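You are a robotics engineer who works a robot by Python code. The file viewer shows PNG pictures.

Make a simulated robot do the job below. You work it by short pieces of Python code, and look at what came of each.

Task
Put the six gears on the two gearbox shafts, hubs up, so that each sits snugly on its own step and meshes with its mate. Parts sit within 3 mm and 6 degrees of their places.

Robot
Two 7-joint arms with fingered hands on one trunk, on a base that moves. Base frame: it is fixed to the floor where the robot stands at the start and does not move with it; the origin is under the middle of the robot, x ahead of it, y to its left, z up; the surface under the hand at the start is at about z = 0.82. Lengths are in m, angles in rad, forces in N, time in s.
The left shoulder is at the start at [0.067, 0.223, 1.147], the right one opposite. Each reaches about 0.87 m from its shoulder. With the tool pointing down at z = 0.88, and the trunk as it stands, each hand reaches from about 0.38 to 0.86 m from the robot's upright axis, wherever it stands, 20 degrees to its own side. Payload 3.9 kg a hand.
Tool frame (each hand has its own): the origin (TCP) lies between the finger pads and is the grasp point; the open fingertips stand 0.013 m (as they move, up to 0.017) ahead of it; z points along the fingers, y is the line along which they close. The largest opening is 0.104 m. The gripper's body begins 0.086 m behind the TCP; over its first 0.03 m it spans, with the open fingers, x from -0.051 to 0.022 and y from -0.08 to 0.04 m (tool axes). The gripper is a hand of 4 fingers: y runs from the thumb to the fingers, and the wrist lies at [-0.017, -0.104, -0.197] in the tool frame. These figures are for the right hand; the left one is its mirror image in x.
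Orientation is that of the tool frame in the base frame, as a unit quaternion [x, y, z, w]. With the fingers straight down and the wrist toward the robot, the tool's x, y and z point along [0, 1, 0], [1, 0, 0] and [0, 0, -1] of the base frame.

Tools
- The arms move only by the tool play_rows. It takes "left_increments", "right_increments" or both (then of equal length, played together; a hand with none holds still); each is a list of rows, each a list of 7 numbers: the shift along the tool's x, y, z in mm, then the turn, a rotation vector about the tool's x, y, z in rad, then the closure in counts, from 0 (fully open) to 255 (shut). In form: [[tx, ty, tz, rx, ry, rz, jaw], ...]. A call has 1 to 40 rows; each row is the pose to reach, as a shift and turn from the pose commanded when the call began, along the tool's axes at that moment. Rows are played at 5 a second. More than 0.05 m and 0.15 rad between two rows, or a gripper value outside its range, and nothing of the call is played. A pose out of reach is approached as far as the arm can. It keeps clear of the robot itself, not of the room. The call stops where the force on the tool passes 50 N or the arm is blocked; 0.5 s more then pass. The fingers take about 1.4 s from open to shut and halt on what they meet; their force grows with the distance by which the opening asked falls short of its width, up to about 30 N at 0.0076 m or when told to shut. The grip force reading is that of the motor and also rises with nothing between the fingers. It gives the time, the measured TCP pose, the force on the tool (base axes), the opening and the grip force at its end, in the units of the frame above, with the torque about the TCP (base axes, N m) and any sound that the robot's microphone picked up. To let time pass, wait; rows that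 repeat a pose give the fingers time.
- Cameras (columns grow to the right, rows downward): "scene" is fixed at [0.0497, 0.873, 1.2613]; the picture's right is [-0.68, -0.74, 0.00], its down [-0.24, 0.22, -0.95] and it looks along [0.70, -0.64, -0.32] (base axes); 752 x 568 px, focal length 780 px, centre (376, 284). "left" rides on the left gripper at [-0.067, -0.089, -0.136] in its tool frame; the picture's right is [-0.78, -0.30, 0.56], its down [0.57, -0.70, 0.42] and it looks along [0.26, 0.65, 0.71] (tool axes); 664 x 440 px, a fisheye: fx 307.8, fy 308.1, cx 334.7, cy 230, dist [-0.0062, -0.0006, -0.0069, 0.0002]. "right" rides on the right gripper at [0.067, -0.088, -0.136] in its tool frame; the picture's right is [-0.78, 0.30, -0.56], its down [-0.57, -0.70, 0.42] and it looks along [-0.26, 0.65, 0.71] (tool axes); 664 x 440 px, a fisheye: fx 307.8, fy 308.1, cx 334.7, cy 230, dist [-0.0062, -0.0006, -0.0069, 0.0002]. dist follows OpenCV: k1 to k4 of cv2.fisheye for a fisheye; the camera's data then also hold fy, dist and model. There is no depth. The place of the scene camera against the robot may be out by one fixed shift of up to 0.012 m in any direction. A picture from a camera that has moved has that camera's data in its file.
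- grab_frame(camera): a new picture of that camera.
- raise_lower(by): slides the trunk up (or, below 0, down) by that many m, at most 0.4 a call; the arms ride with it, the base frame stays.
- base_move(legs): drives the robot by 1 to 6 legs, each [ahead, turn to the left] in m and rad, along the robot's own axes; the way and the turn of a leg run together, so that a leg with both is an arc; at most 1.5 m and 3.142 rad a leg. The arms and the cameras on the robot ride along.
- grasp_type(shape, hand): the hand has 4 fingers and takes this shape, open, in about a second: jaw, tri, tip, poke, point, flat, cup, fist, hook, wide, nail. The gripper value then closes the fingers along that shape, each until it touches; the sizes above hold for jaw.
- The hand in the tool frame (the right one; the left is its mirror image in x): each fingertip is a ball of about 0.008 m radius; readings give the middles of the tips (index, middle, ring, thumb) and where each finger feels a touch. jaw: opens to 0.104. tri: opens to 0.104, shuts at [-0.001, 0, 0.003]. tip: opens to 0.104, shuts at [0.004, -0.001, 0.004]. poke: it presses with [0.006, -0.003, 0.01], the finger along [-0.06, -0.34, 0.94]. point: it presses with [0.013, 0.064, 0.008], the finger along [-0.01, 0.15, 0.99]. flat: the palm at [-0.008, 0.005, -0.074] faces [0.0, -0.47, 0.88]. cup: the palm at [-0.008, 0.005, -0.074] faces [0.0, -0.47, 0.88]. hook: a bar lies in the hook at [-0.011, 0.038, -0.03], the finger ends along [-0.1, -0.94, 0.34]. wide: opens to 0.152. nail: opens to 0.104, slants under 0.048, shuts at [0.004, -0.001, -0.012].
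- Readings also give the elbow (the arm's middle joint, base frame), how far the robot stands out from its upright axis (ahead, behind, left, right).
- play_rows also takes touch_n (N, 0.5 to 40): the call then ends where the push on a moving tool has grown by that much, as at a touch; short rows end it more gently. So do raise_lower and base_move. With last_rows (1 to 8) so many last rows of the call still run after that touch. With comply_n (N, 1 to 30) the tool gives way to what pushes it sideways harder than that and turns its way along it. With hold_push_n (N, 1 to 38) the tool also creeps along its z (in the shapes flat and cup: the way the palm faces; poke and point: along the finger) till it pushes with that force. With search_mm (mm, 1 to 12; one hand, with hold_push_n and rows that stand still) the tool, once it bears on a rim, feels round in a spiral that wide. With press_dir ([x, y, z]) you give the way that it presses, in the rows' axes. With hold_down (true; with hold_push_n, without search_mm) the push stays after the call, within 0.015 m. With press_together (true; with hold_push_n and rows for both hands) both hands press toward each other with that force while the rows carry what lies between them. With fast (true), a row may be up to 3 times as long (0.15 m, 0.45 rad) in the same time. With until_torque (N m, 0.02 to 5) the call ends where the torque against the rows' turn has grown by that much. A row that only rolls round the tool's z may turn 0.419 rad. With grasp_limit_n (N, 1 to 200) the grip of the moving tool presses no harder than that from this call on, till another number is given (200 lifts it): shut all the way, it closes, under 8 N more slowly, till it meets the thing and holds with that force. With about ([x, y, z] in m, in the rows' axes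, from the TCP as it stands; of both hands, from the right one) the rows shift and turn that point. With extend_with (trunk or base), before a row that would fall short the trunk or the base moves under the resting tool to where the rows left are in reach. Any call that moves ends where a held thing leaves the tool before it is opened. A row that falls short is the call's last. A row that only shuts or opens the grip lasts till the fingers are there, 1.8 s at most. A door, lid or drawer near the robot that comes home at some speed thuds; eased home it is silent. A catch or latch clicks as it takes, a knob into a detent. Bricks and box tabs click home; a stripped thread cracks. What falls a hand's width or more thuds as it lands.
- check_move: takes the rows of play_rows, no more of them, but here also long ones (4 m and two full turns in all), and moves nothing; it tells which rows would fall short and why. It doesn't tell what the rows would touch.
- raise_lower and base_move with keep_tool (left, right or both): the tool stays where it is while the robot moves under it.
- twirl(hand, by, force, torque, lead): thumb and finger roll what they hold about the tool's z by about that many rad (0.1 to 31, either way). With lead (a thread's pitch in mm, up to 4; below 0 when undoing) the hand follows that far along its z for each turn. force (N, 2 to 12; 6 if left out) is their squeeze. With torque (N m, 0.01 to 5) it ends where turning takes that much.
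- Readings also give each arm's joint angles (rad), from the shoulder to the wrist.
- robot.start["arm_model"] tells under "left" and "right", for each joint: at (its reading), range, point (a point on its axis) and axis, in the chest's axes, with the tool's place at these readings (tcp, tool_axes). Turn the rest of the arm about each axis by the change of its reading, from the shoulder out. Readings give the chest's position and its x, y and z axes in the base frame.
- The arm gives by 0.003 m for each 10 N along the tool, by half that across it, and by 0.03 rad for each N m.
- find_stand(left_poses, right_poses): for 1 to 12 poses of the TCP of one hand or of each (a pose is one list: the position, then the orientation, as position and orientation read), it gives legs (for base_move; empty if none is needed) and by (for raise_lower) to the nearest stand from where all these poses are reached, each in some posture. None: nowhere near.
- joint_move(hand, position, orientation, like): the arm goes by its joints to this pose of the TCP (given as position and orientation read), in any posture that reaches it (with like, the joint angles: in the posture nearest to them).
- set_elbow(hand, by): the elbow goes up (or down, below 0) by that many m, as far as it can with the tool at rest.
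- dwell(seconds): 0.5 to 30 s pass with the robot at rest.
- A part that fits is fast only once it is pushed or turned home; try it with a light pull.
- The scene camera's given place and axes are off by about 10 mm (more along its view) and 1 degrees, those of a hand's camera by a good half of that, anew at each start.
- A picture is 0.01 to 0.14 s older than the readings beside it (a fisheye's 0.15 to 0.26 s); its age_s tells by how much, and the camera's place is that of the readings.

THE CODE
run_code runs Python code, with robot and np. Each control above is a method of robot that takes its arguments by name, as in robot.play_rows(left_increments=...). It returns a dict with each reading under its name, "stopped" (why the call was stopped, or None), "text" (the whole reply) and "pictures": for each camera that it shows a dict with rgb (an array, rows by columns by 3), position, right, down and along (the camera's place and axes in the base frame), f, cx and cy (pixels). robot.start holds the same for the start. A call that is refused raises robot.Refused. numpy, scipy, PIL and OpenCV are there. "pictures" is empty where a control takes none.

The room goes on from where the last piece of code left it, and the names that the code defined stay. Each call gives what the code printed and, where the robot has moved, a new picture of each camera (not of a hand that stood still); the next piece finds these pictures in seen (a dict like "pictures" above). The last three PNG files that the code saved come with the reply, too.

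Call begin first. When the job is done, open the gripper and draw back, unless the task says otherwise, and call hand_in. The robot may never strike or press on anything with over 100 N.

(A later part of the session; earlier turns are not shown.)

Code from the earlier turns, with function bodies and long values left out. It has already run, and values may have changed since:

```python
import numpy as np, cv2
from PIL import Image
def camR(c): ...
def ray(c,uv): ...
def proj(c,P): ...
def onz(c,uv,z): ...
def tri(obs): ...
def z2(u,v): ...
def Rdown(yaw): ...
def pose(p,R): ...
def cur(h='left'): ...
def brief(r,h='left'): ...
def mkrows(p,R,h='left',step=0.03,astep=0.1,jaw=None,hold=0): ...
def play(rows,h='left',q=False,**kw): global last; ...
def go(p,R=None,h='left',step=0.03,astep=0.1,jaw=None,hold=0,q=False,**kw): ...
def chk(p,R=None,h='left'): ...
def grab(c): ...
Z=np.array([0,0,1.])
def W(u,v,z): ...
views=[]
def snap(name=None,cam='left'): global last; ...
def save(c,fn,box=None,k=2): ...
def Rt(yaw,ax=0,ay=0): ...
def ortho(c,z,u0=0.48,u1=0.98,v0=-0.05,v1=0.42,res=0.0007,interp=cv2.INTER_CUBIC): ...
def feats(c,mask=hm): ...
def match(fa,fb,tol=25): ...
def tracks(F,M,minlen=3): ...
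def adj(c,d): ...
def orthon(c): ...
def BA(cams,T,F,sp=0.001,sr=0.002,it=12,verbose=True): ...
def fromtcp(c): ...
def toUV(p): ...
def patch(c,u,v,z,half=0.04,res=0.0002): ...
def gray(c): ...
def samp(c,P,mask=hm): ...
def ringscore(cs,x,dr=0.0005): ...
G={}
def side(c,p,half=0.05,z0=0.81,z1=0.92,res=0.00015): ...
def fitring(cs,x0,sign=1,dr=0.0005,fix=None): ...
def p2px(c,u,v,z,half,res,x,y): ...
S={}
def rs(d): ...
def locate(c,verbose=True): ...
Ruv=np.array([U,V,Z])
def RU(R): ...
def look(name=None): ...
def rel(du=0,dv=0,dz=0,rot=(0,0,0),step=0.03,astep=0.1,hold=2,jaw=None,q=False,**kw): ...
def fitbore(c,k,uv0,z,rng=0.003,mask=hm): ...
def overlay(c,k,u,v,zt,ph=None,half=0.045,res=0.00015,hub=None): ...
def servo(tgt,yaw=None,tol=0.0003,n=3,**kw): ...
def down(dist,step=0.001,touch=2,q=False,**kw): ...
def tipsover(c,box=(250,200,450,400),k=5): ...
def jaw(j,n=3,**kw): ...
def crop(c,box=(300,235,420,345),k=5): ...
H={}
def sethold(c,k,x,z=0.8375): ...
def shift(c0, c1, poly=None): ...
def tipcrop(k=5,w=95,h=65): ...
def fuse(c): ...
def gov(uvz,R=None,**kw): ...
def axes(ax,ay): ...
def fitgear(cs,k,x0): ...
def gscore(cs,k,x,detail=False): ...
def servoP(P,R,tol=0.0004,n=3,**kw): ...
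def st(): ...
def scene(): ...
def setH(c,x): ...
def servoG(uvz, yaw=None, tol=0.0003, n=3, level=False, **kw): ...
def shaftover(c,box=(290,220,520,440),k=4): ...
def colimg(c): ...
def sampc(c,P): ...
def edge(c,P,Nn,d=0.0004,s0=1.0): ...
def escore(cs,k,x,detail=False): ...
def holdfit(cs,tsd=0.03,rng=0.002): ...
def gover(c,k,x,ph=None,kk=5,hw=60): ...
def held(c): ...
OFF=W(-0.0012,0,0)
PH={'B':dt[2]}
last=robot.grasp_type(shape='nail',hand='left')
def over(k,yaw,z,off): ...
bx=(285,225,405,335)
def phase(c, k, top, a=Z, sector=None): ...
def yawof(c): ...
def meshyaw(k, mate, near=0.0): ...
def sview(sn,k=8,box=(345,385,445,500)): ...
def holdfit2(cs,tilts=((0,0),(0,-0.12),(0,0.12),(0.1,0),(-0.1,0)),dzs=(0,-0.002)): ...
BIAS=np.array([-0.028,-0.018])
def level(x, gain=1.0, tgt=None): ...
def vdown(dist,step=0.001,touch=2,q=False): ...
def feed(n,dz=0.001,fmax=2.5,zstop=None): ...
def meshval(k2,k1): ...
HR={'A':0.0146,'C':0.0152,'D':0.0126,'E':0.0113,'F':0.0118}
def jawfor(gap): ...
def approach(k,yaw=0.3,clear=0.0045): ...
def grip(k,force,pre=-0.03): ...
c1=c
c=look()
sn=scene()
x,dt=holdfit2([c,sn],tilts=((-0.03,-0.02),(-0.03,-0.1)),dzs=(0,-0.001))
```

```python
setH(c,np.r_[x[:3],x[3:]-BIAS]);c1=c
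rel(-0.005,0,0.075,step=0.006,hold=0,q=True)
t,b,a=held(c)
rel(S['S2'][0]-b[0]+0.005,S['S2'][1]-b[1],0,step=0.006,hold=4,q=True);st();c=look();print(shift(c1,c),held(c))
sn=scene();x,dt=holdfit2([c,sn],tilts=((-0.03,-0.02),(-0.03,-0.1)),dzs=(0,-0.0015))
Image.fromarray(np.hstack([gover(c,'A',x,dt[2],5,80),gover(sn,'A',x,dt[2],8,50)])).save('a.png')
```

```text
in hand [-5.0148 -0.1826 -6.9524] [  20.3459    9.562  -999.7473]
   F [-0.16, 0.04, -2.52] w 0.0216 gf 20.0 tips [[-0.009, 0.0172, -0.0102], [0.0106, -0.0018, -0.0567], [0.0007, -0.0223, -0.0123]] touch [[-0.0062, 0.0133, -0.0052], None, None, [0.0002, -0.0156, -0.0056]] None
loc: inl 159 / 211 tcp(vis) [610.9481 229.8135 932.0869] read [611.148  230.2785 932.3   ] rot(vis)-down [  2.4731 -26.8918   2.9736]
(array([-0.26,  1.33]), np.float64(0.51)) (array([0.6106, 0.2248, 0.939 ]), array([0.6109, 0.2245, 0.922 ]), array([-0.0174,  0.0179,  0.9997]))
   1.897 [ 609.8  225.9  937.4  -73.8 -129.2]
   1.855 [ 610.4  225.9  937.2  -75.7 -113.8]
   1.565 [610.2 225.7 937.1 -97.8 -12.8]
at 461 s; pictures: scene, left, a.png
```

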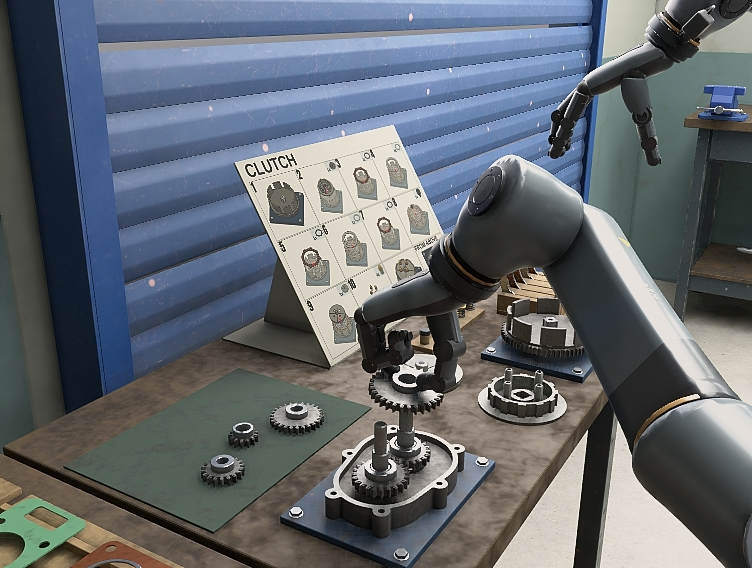

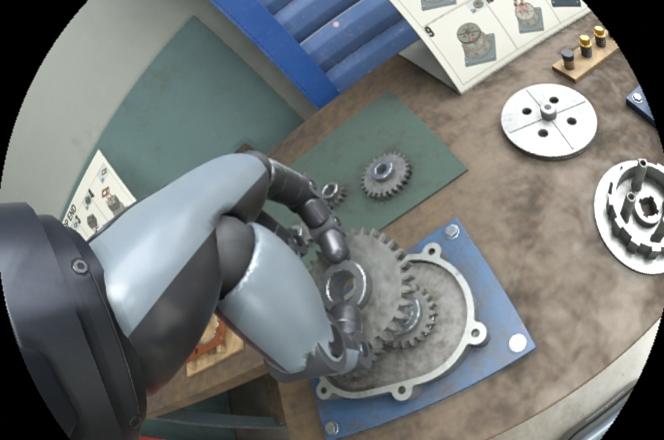

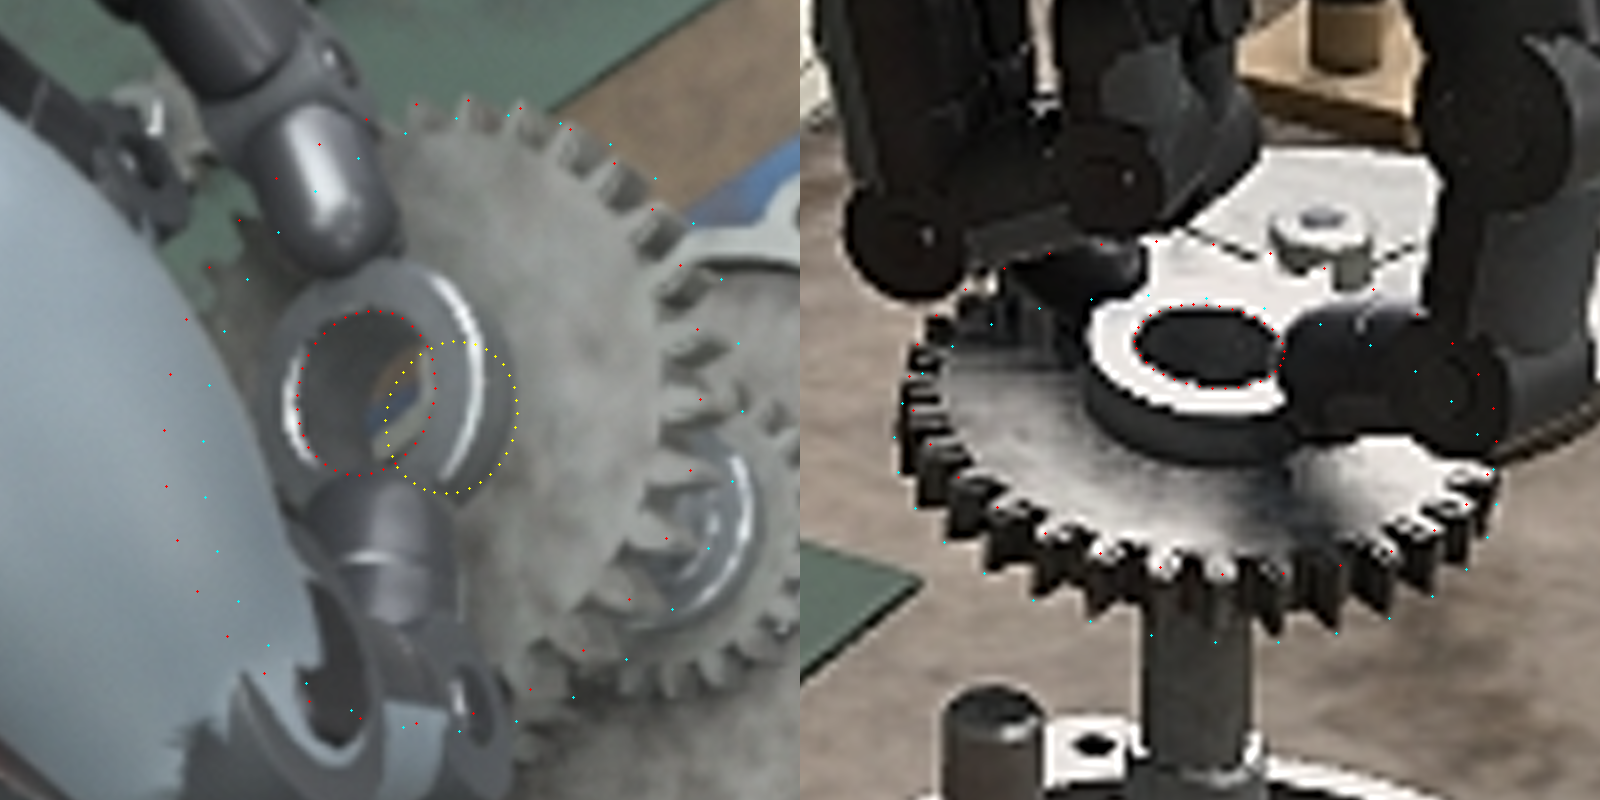

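```python
setH(c,np.r_[x[:3],x[3:]-BIAS])
level(x,1.0,S['S2'][:2])
c=look();sn=scene();print(held(c));x,dt=holdfit2([c,sn],tilts=((-0.03,-0.02),(0,0.02),(-0.03,-0.06)),dzs=(0,-0.001))
Image.fromarray(np.hstack([gover(c,'A',x,dt[2],5,80),gover(sn,'A',x,dt[2],8,50)])).save('a.png')
```

```text
in hand [-3.8547 -0.9853 -5.3094] [  48.4682  -84.0118 -995.2853]
   F [0.39, 0.11, -2.6] w 0.0214 gf 20.3 tips [[-0.009, 0.0172, -0.0102], [0.0106, -0.0018, -0.0567], [0.0007, -0.0223, -0.0123]] touch [[-0.0066, 0.0125, -0.0041], None, None, [0.0001, -0.016, -0.0035]] None
loc: inl 183 / 225 tcp(vis) [612.8939 227.0272 932.7838] read [613.8642 227.5541 932.6   ] rot(vis)-down [48.5871 83.619   1.8919]
(array([0.6124, 0.2229, 0.938 ]), array([0.6124, 0.2229, 0.921 ]), array([-0.0006, -0.0001,  1.    ]))
   1.848 [612.8 222.8 938.  -32.7 -17.2]
   1.847 [612.8 222.7 938.  -31.8 -13.6]
   1.847 [612.8 222.7 938.  -30.6 -13.1]
at 463 s; pictures: scene, left, a.png
```

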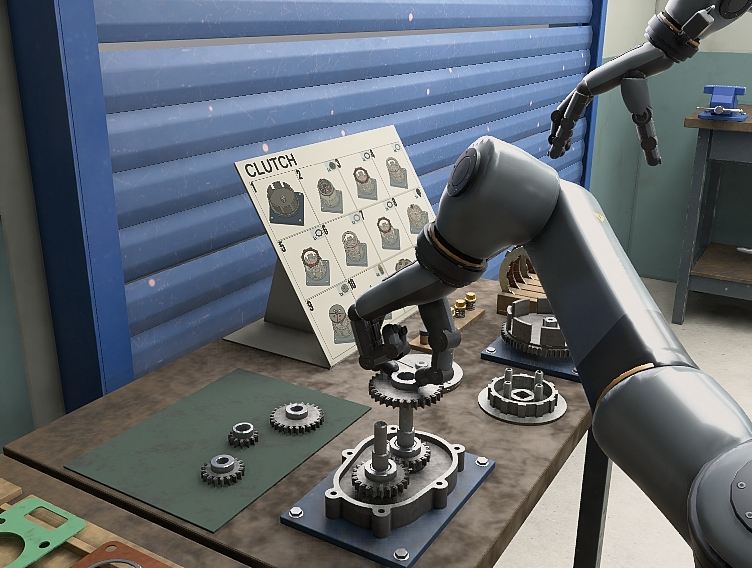

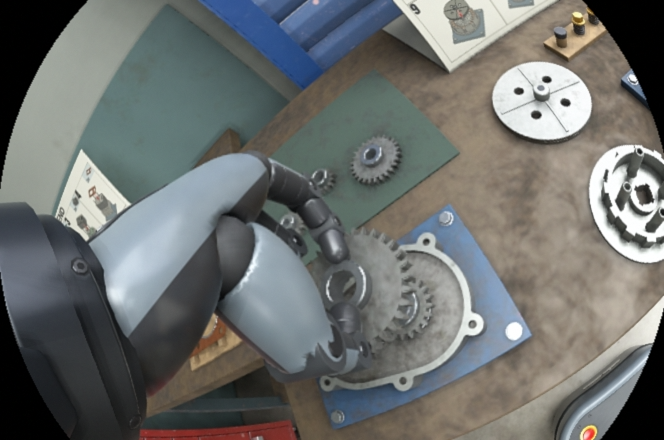

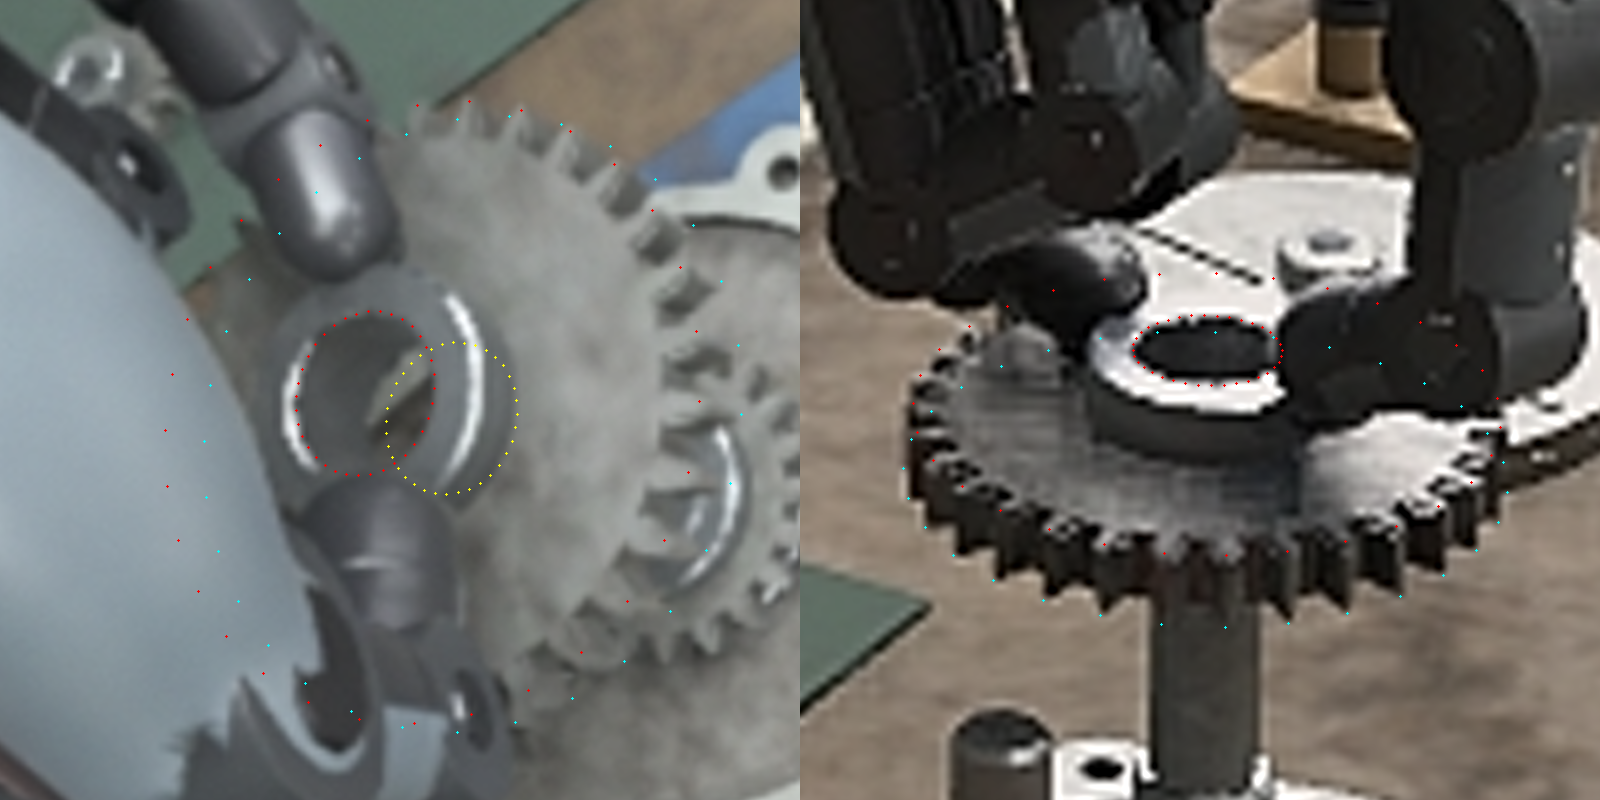

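```python
setH(c,np.r_[x[:3],x[3:]-BIAS]);c1=c
rel(0.6118-x[0],0.2229-x[1],-0.006,step=0.002,hold=2,q=True);c=look();print(held(c),shift(c1,c))
vdown(0.022,0.0015,2.5);rel(hold=3,q=True);st()
c=look();sn=scene();print(held(c));x,dt=holdfit2([c,sn],tilts=((-0.03,-0.02),(0,0.02),(-0.03,-0.06)),dzs=(0,-0.001))
Image.fromarray(np.hstack([shaftover(c,(290,210,520,440)),sview(sn,8,(355,375,455,490))])).save('a.png')
```

```text
in hand [-4.0025 -0.5248 -5.3551] [  53.2436  -82.5995 -995.1595]
loc: inl 171 / 223 tcp(vis) [611.2331 226.6271 926.4456] read [611.2374 226.1685 925.1   ] rot(vis)-down [49.3419 83.8635  2.1275]
(array([0.6112, 0.2224, 0.9316]), array([0.6111, 0.2223, 0.9146]), array([0.0011, 0.0039, 1.    ])) (array([-0.08, -0.04]), np.float64(0.79))
t 467.3 stop: None | p [0.5171, 0.3978, 0.9039] F [0.5, -0.2, -3.2] T [0.0, -0.03, -0.01] w 0.0214 gf 20.3
   F [0.29, -0.15, -2.66] w 0.0214 gf 20.1 tips [[-0.0085, 0.0179, -0.011], [0.0106, -0.0018, -0.0567], [-0.0012, -0.0222, -0.0128]] touch [[-0.0066, 0.0129, -0.0054], None, None, [-0.0014, -0.0167, -0.0041]] None
loc: inl 159 / 209 tcp(vis) [611.6134 226.9138 904.1745] read [611.6284 227.0943 904.1   ] rot(vis)-down [49.6206 83.0481  1.944 ]
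(array([0.6115, 0.2226, 0.9093]), array([0.6115, 0.2226, 0.8923]), array([0.0003, 0.0036, 1.    ]))
   2.114 [611.4 221.9 909.2 -35.6 -14.9]
   2.112 [611.4 221.8 909.1 -36.5 -17.5]
   2.111 [611.4 221.9 909.1 -37.1 -18.7]
at 468 s; pictures: scene, left, a.png
```

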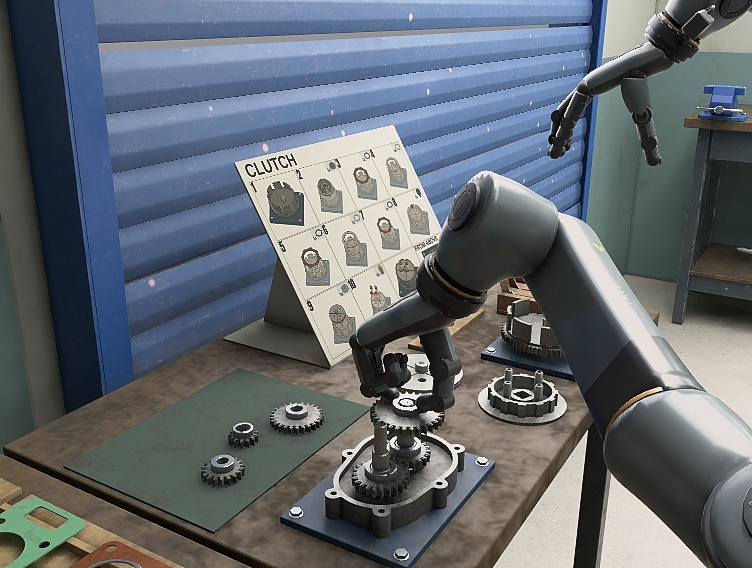

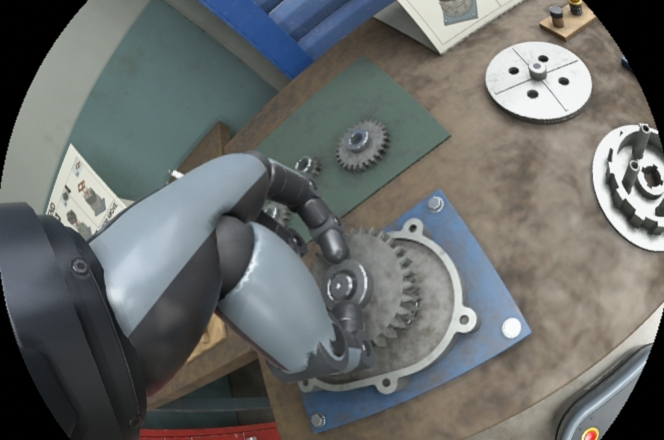

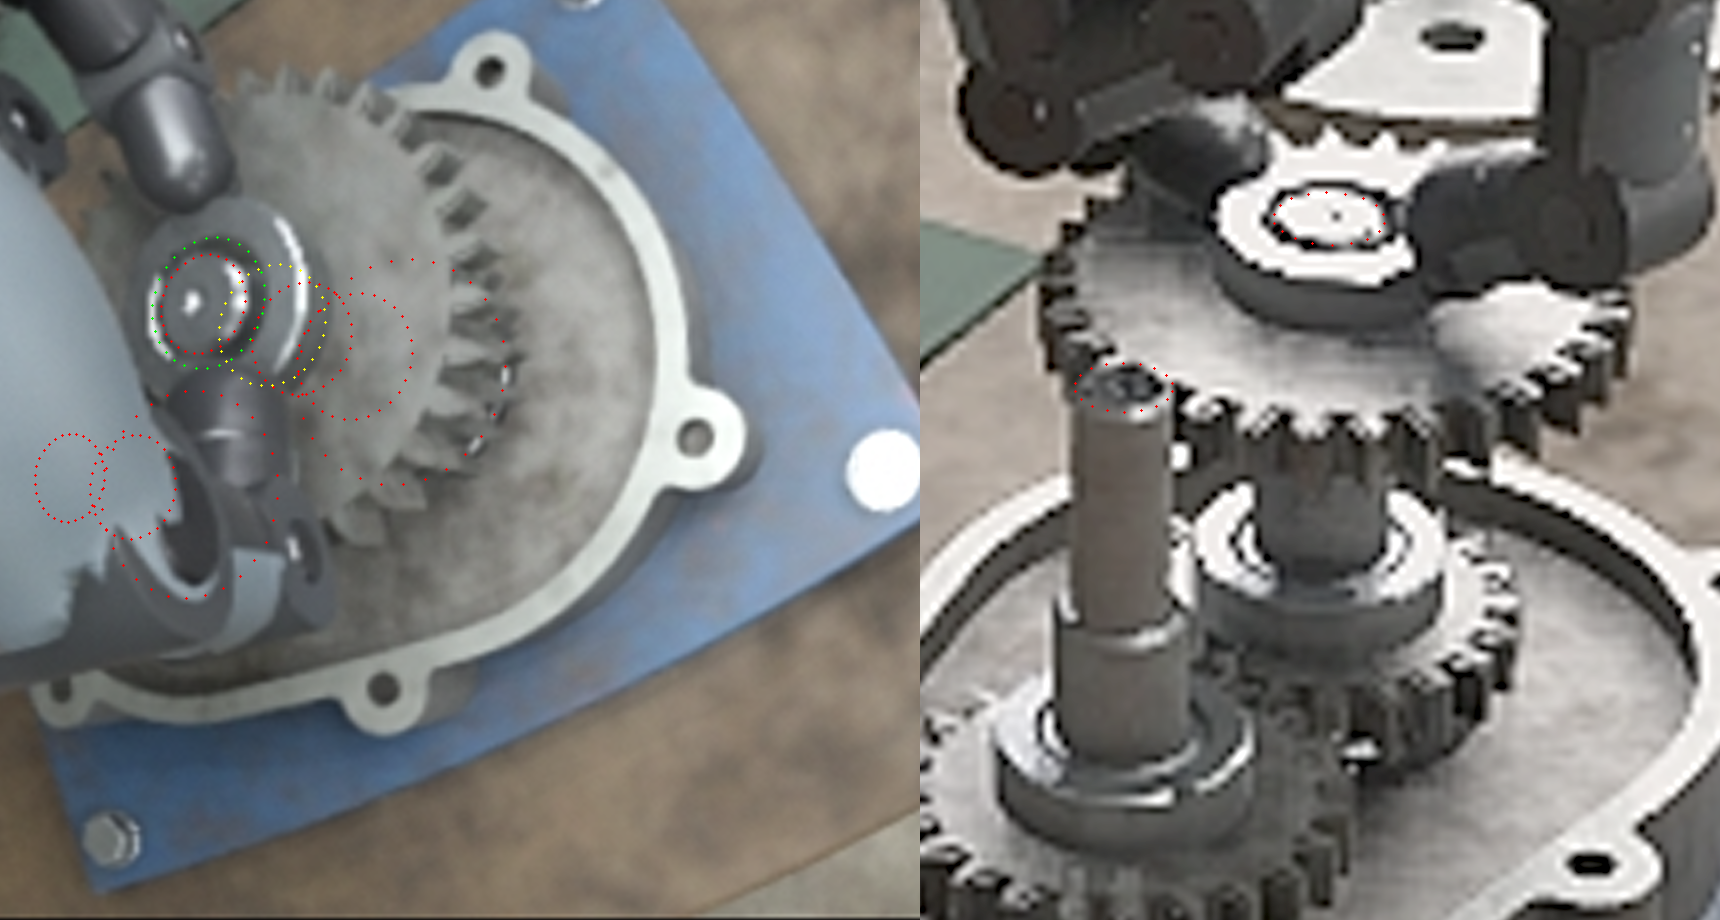

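```python
rel(0.0002,0.0005,-0.007,step=0.0015,hold=4,q=True);st()
c=feed(24,fmax=1.5);st();sn=scene()
Image.fromarray(np.hstack([shaftover(c,(290,210,520,440)),sview(sn,8,(355,375,455,490))])).save('a.png')
```

```text
F [0.1, -0.11, -2.46] w 0.0214 gf 20.0 tips [[-0.0085, 0.0179, -0.011], [0.0106, -0.0018, -0.0567], [0.0012, -0.021, -0.0121]] touch [[-0.007, 0.0136, -0.0047], None, None, [0.0015, -0.0167, -0.0052]] None
F [ 0.1  0.  -2.6] bot [611.8 223.4 884.9] T [0.0, 0.0, 0.0] w 0.0214 None
F [-0.3 -0.2 -2.4] bot [612.  223.5 883.1] T [0.01, 0.01, 0.02] w 0.0213 None
F [-0.5  0.2 -2.5] bot [611.3 223.1 882. ] T [0.0, 0.01, -0.05] w 0.0213 None
F [-0.2  0.  -2.6] bot [611.7 223.2 881.7] T [-0.01, -0.01, 0.01] w 0.0213 None
F [ 0.  -0.2 -2.5] bot [611.5 222.9 880.6] T [0.02, -0.01, 0.01] w 0.0213 None
F [-0.  -0.1 -2.7] bot [611.8 223.1 879.3] T [-0.02, 0.01, 0.0] w 0.0213 None
F [-0.1 -0.1 -2.2] bot [612.  223.3 878.2] T [0.01, -0.02, 0.0] w 0.0213 None
F [ 0.5  0.6 -2.2] bot [611.6 223.1 877.2] T [0.0, -0.01, -0.01] w 0.0214 None
F [-0.2  0.4 -2.3] bot [612.  223.2 875.8] T [0.02, 0.04, 0.04] w 0.0213 None
F [-0.2 -0.1 -2.7] bot [612.2 223.4 874.8] T [-0.03, -0.01, -0.02] w 0.0213 None
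F [-0.1  0.2 -2.3] bot [611.7 223.2 873.5] T [0.01, 0.0, -0.01] w 0.0213 None
F [-1.1  0.8 -2.4] bot [612.1 223.  873.3] T [0.0, 0.0, 0.01] w 0.0213 None
F [-1.2  0.4 -2.4] bot [612.1 223.  872.3] T [0.01, -0.02, -0.02] w 0.0213 None
F [ 0.5  0.7 -2.5] bot [611.8 223.  871.1] T [0.03, -0.01, -0.01] w 0.0213 None
F [ 0.1  0.5 -2.4] bot [611.9 223.1 870.1] T [0.02, -0.01, -0.02] w 0.0213 None
F [-0.2  0.2 -2.6] bot [612.1 223.2 868.6] T [0.03, 0.03, 0.02] w 0.0213 None
F [ 0.4  0.4 -2.6] bot [611.7 223.  868.6] T [0.05, -0.01, -0.04] w 0.0213 None
F [-0.1  0.2 -2.6] bot [612.  223.1 867.4] T [0.05, -0.02, -0.01] w 0.0213 None
F [ 0.3  0.5 -2.4] bot [611.8 223.2 866.1] T [-0.01, -0.02, -0.03] w 0.0213 None
F [ 0.2  0.3 -1.5] bot [612.2 223.4 865.2] T [-0.01, -0.01, 0.01] w 0.0213 None
F [ 1.2  2.2 -0.9] bot [612.  223.9 864.6] T [-0.02, 0.0, 0.03] w 0.0213 None
F [ 0.3  1.1 -0.6] bot [612.2 224.  864.3] T [-0.05, 0.01, 0.0] w 0.0213 None
F [-0.   0.7  1.9] bot [612.2 224.  864.2] T [-0.09, 0.01, 0.02] w 0.0213 None
   F [-0.26, 0.69, 1.94] w 0.0213 gf 20.3 tips [[-0.0085, 0.0179, -0.011], [0.0114, -0.0018, -0.0577], [-0.0017, -0.0223, -0.0121]] touch [[-0.0066, 0.0135, -0.0056], [0.0031, -0.002, -0.0364], None, [-0.0009, -0.0159, -0.004]] None
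at 495 s; pictures: scene, left, a.png
```

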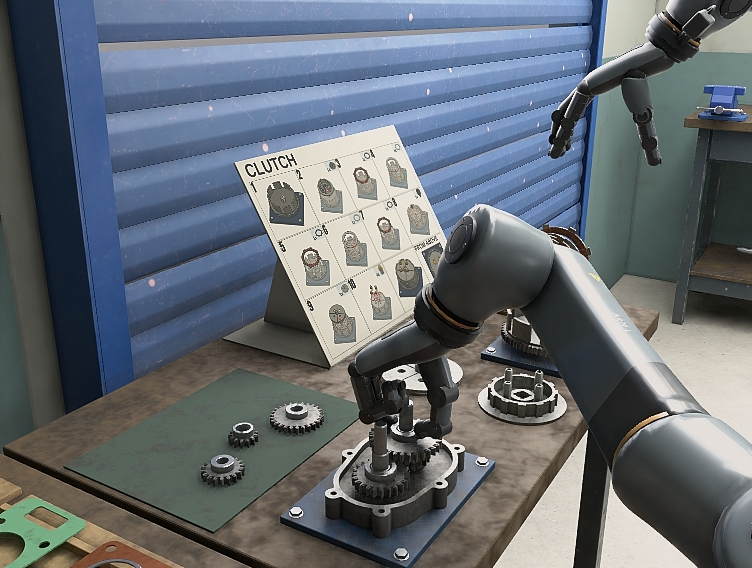

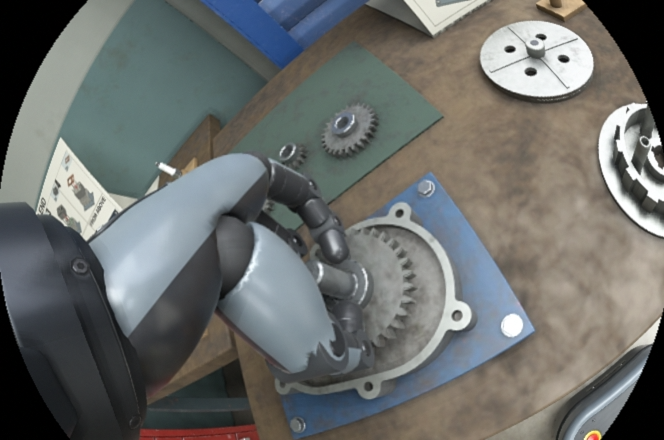

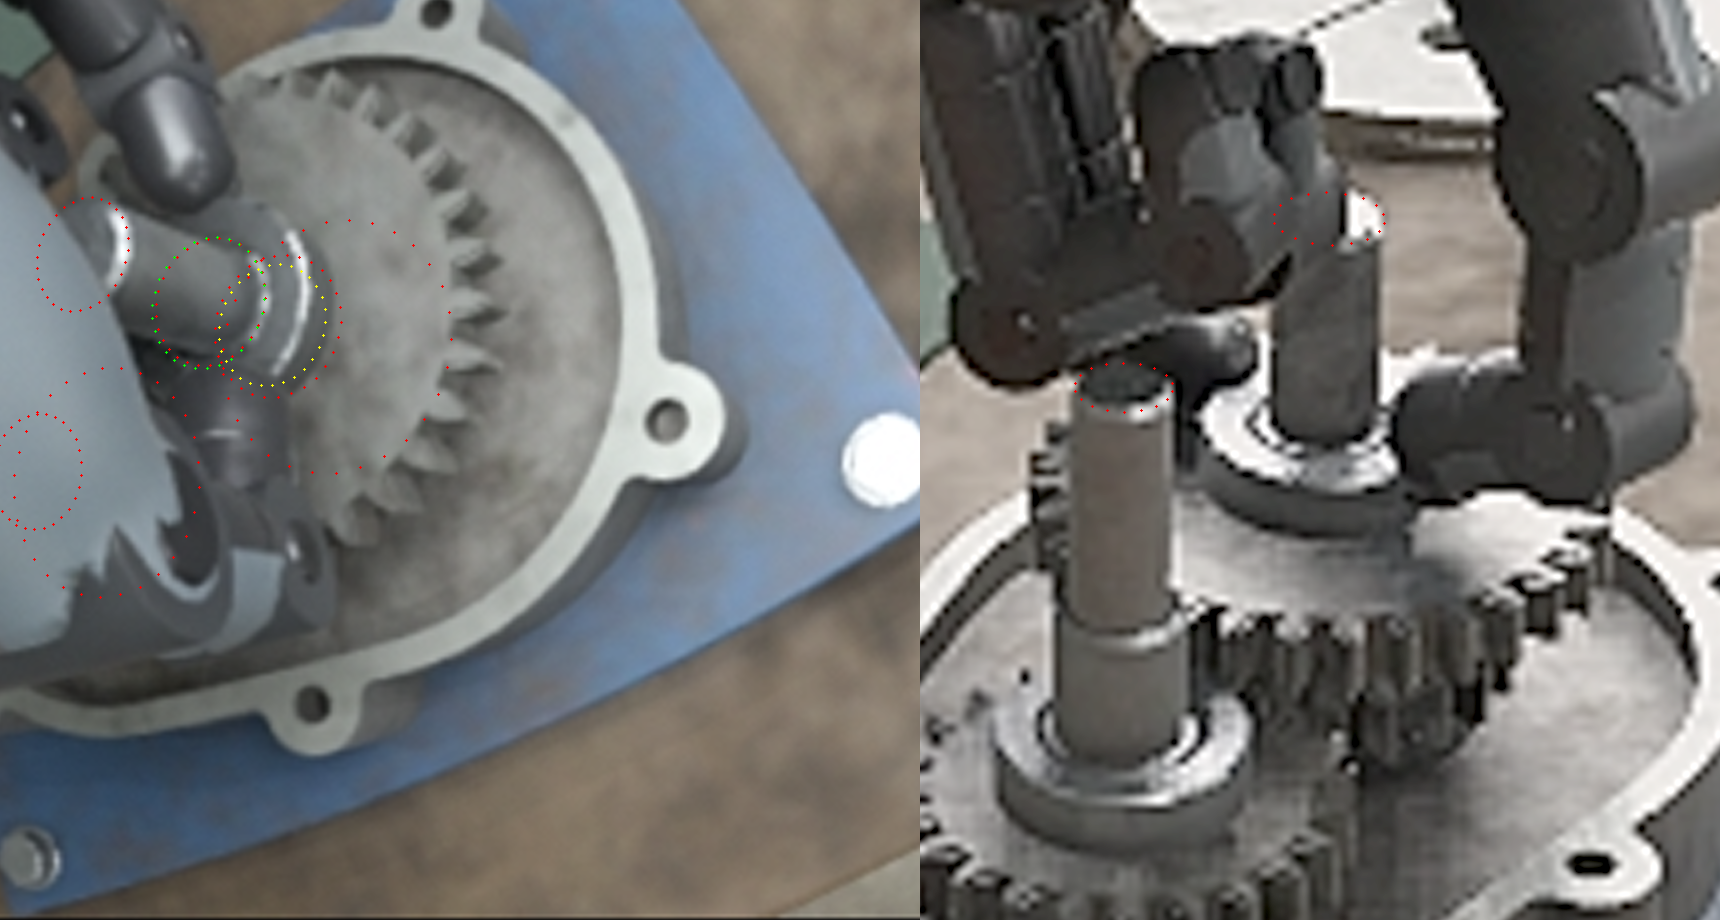

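```python
def release(k):
    rel(0,0,0.0012,hold=1,q=True)
    jaw(jawfor(2*HR[k]+0.008),n=4);H.clear()
    rel(0,0.001,0.005,step=0.002,hold=0,q=True)
    rel(0,0,0.055,step=0.005,hold=1,touch_n=6)
    gov((0.645,0.31,0.965),Rt(0.3),hold=3,q=True);return look(),scene()
c,sn=release('A')
print(phase(c,'A',W(*S['S2'][:2],0.8812)),phase(c,'A',W(*S['S2'][:2],0.8812),Z,(1.54,0.6)));PH['A']=phase(c,'A',W(*S['S2'][:2],0.8812))[0]
x,dt=fitgear([c,sn],'A',[*S['S2'][:2],0.881,0,0]);print(x*1000,dt)
Image.fromarray(np.hstack([cv2.resize(patch(c,0.6125,0.238,0.873,0.06,0.00013),(920,920)),sview(sn,8,(350,385,450,500))])).save('a.png')
```

```text
t 497.7 stop: None | p [0.5184, 0.3997, 0.8755] F [-0.2, 0.0, 0.9] T [0.0, 0.0, 0.0] w 0.0381 gf 0.1
  tips [[-0.01, 0.0263, -0.012], [0.0107, -0.0021, -0.0457], [0.0302, -0.0073, -0.0536], [-0.0013, -0.0279, -0.0131]] touch None mF [-0.12, 0.6, 0.59]
t 501.4 stop: None | p [0.5166, 0.3986, 0.9357] F [-0.7, -0.5, -0.2] T [-0.03, 0.01, 0.0] w 0.0381 gf 0.0
loc: inl 224 / 247 tcp(vis) [646.8967 311.0199 964.4414] read [647.9264 310.597  963.9   ] rot(vis)-down [-4.0347 -1.0533 -0.3802]
(np.float64(-0.07716648274004703), np.float64(0.15251019365545526)) (np.float64(-0.08189520669770445), np.float64(0.23611371334763945))
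[611.9115 223.3862 880.78   -20.3766 -14.3294] (np.float64(0.2980526021869332), np.float64(0.3464393720199408), np.float64(-0.07753014323064719))
at 503 s; pictures: scene, left, a.png
```

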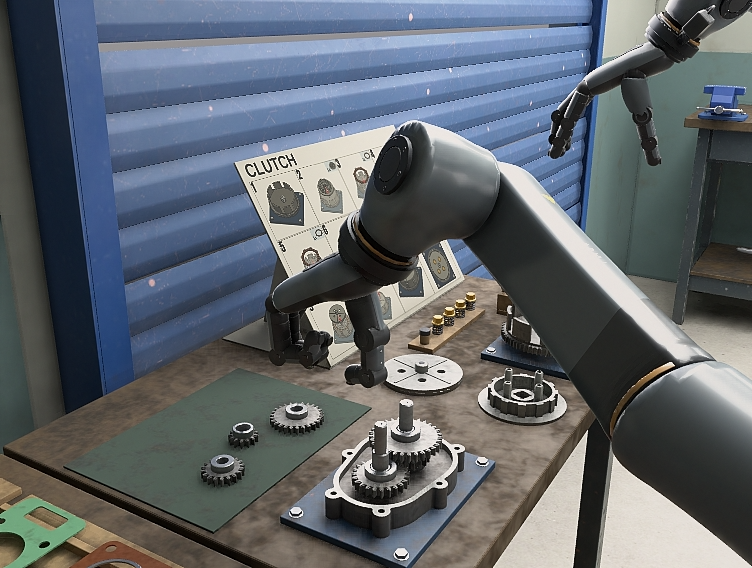

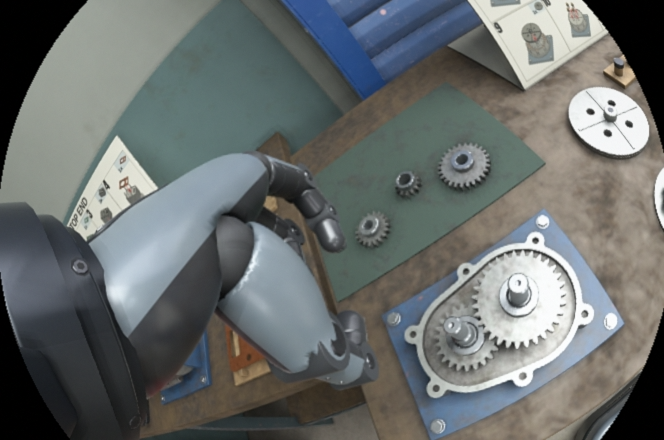

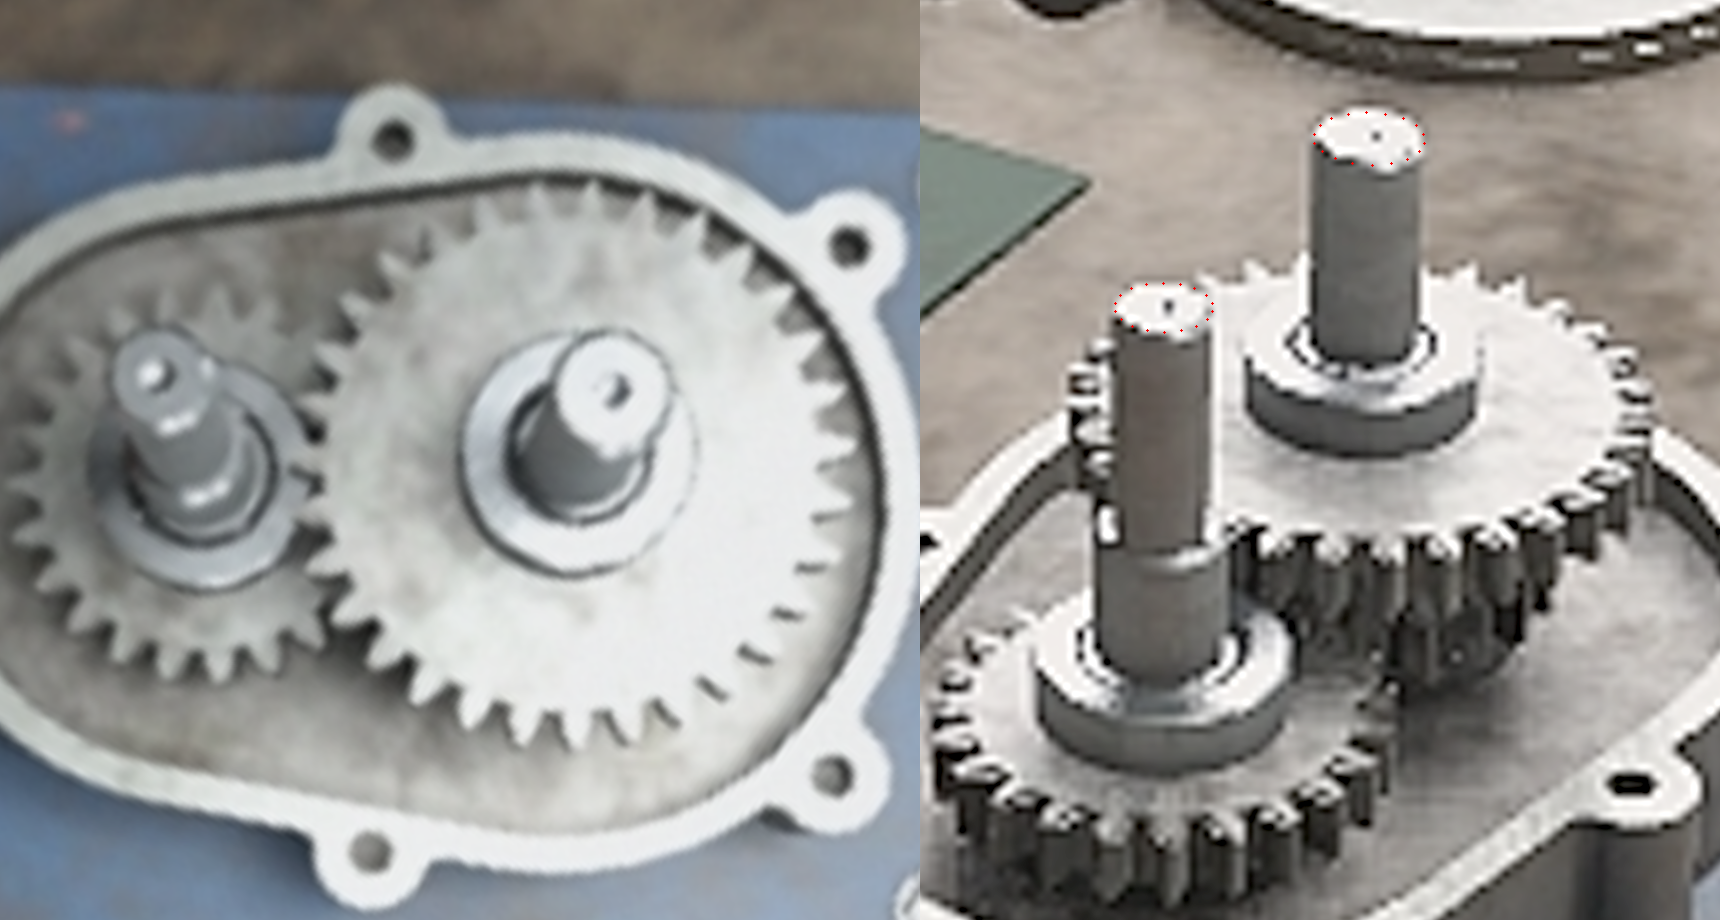

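```python
gov((0.76,0.28,0.94),Rt(0.3),q=True)
c=approach('E');st()
ph0=phase(locate(views[-4],False),'E',W(G['E'][0],G['E'][1],0.8375));print('phase from above',ph0)
print([phase(c,'E',W(G['E'][0],G['E'][1],0.8375),Z,sec) for sec in ((-1.5,1.0),(-1.9,0.6))])
Image.fromarray(tipsover(c)).save('c.png')
c=grip('E',12)
save(grab('scene'),'b.png',(170,370,310,480),7)
```

```text
loc: inl 102 / 119 tcp(vis) [784.6422 272.7346 899.2223] read [784.5792 275.2339 898.7   ] rot(vis)-down [ 1.4757 -1.9262  0.573 ]
found [0.8034 0.2438] score 0.2889386168473174 moved [ 0.055  -0.1167]
loc: inl 54 / 68 tcp(vis) [805.2192 247.122  851.1278] read [805.3344 245.8897 851.3   ] rot(vis)-down [ 1.3838 -1.4214 -0.195 ]
err [-0.4187  2.3556] 0.1965496023878647
loc: inl 68 / 85 tcp(vis) [805.5705 250.0987 840.9945] read [806.4938 249.2994 840.3   ] rot(vis)-down [ 1.1196 -1.5839  0.0961]
err [-0.8788 -0.5942] 0.19800905672304356
loc: inl 52 / 70 tcp(vis) [804.9874 249.6315 840.599 ] read [805.1701 249.0808 839.8   ] rot(vis)-down [ 1.5151 -1.9039  0.2569]
   F [-0.12, -0.27, -0.3] w 0.0266 gf 0.0 tips [[-0.0088, 0.0198, -0.0117], [0.011, -0.0038, -0.0461], [0.0002, -0.0219, -0.0136]] touch None None
phase from above (np.float64(0.1604550349603725), np.float64(0.08808537650530032))
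[(np.float64(0.16382551726171699), np.float64(0.07774502355474884)), (np.float64(0.16963288176270325), np.float64(0.1137433623464129))]
t 516.5 stop: stopped in row 17 (left hand): the force on the tool changed by as much as was asked; the commanded pose now lies on the row's line, as far along as the tool got | p [0.695, 0.4768, 0.8278] F [0.0, 0.2, -0.2] T [-0.01, 0.01, 0.02] w 0.0266 gf 0.1
loc: inl 53 / 69 tcp(vis) [804.6513 249.6295 827.9177] read [804.8629 250.1179 827.8   ] rot(vis)-down [ -1.6918 -32.6043   1.2336]
   F None w 0.0266 gf 0.1 tips [[-0.0088, 0.0198, -0.0117], [0.011, -0.0038, -0.0461], [0.0002, -0.0219, -0.0136]] touch [None, None, None, [-0.004, -0.0175, -0.0035]] stopped in row 17 (left hand): the force on the tool changed by as much as was asked; the commanded pose now lies on the row's line, as far along as the tool got
t 518.1 stop: None | p [0.6951, 0.4769, 0.8274] F [-0.9, -0.4, -0.4] T [0.0, -0.02, 0.01] w 0.0196 gf 4.7
  tips [[-0.0091, 0.0156, -0.0121], [0.0112, -0.0029, -0.0537], [0.03, -0.0072, -0.0626], [0.0004, -0.0194, -0.014]] touch [[-0.008, 0.0104, -0.0116], None, None, [-0.0009, -0.012, -0.0129]] mF [-0.16, -0.07, 0.22]
t 519.4 stop: None | p [0.6952, 0.4769, 0.8275] F [0.0, -0.5, -0.3] T [0.0, 0.04, -0.03] w 0.0186 gf 11.7
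  tips [[-0.0092, 0.0149, -0.012], [0.0113, -0.0017, -0.0567], [0.0294, -0.0034, -0.0645], [-0.0006, -0.0178, -0.0141]] touch [[-0.0057, 0.0101, -0.0102], None, None, [-0.0007, -0.0115, -0.0123]] mF [0.01, -0.02, 0.21]
loc: inl 42 / 58 tcp(vis) [804.8096 249.6091 827.8078] read [805.0835 250.1543 827.5   ] rot(vis)-down [ -0.3353 -33.1184   1.3843]
[0.8044 0.2439] 0.112386726868916
in hand [-5.687  -0.0508 -9.6972] [  -0.3582   33.1121 -999.4516]
   F [-0.03, 0.15, -0.12] w 0.0186 gf 11.9 tips [[-0.0092, 0.0149, -0.012], [0.0113, -0.0017, -0.0567], [-0.0006, -0.0178, -0.0141]] touch [[-0.0067, 0.0098, -0.0102], None, None, [-0.0007, -0.0123, -0.0122]] None
    z 828.4 (array([0.03, 0.01]), np.float64(0.99))
   F [-0.08, -0.43, -0.42] w 0.0185 gf 12.2 tips [[-0.0092, 0.0149, -0.012], [0.0113, -0.0017, -0.0567], [-0.0006, -0.0178, -0.0141]] touch [[-0.0056, 0.0101, -0.0096], None, None, [-0.0014, -0.0124, -0.0123]] None
    z 829.8 (array([0.04, 0.02]), np.float64(0.99))
   F [-0.05, -0.04, -0.38] w 0.0185 gf 11.2 tips [[-0.0092, 0.0149, -0.012], [0.0113, -0.0017, -0.0567], [-0.0006, -0.0178, -0.0141]] touch [[-0.006, 0.0098, -0.0104], None, None, [-0.0009, -0.0123, -0.0118]] None
    z 830.5 (array([0.05, 0.02]), np.float64(0.98))
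   F [-0.14, 0.12, -0.44] w 0.018 gf 12.0 tips [[-0.0092, 0.0149, -0.012], [0.0113, -0.0017, -0.0567], [-0.0002, -0.0178, -0.0137]] touch [[-0.0073, 0.0099, -0.0105], None, None, [-0.0008, -0.0118, -0.0123]] None
    z 831.6 (array([ 0.76, -0.14]), np.float64(0.93))
   F [0.11, -0.02, -0.54] w 0.018 gf 12.0 tips [[-0.0092, 0.0149, -0.012], [0.0113, -0.0017, -0.0567], [-0.0002, -0.0178, -0.0137]] touch [[-0.0079, 0.0114, -0.0089], None, None, [-0.0017, -0.0126, -0.0116]] None
    z 832.9 (array([ 0.79, -0.15]), np.float64(0.92))
   F [0.16, 0.22, -0.23] w 0.018 gf 11.9 tips [[-0.0092, 0.0149, -0.012], [0.0113, -0.0017, -0.0567], [-0.0002, -0.0178, -0.0137]] touch [[-0.0071, 0.0103, -0.0104], None, None, [-0.0006, -0.0113, -0.0122]] None
    z 833.5 (array([ 0.77, -0.17]), np.float64(0.92))
at 530 s; pictures: scene, left, c.png, a.png, b.png
```

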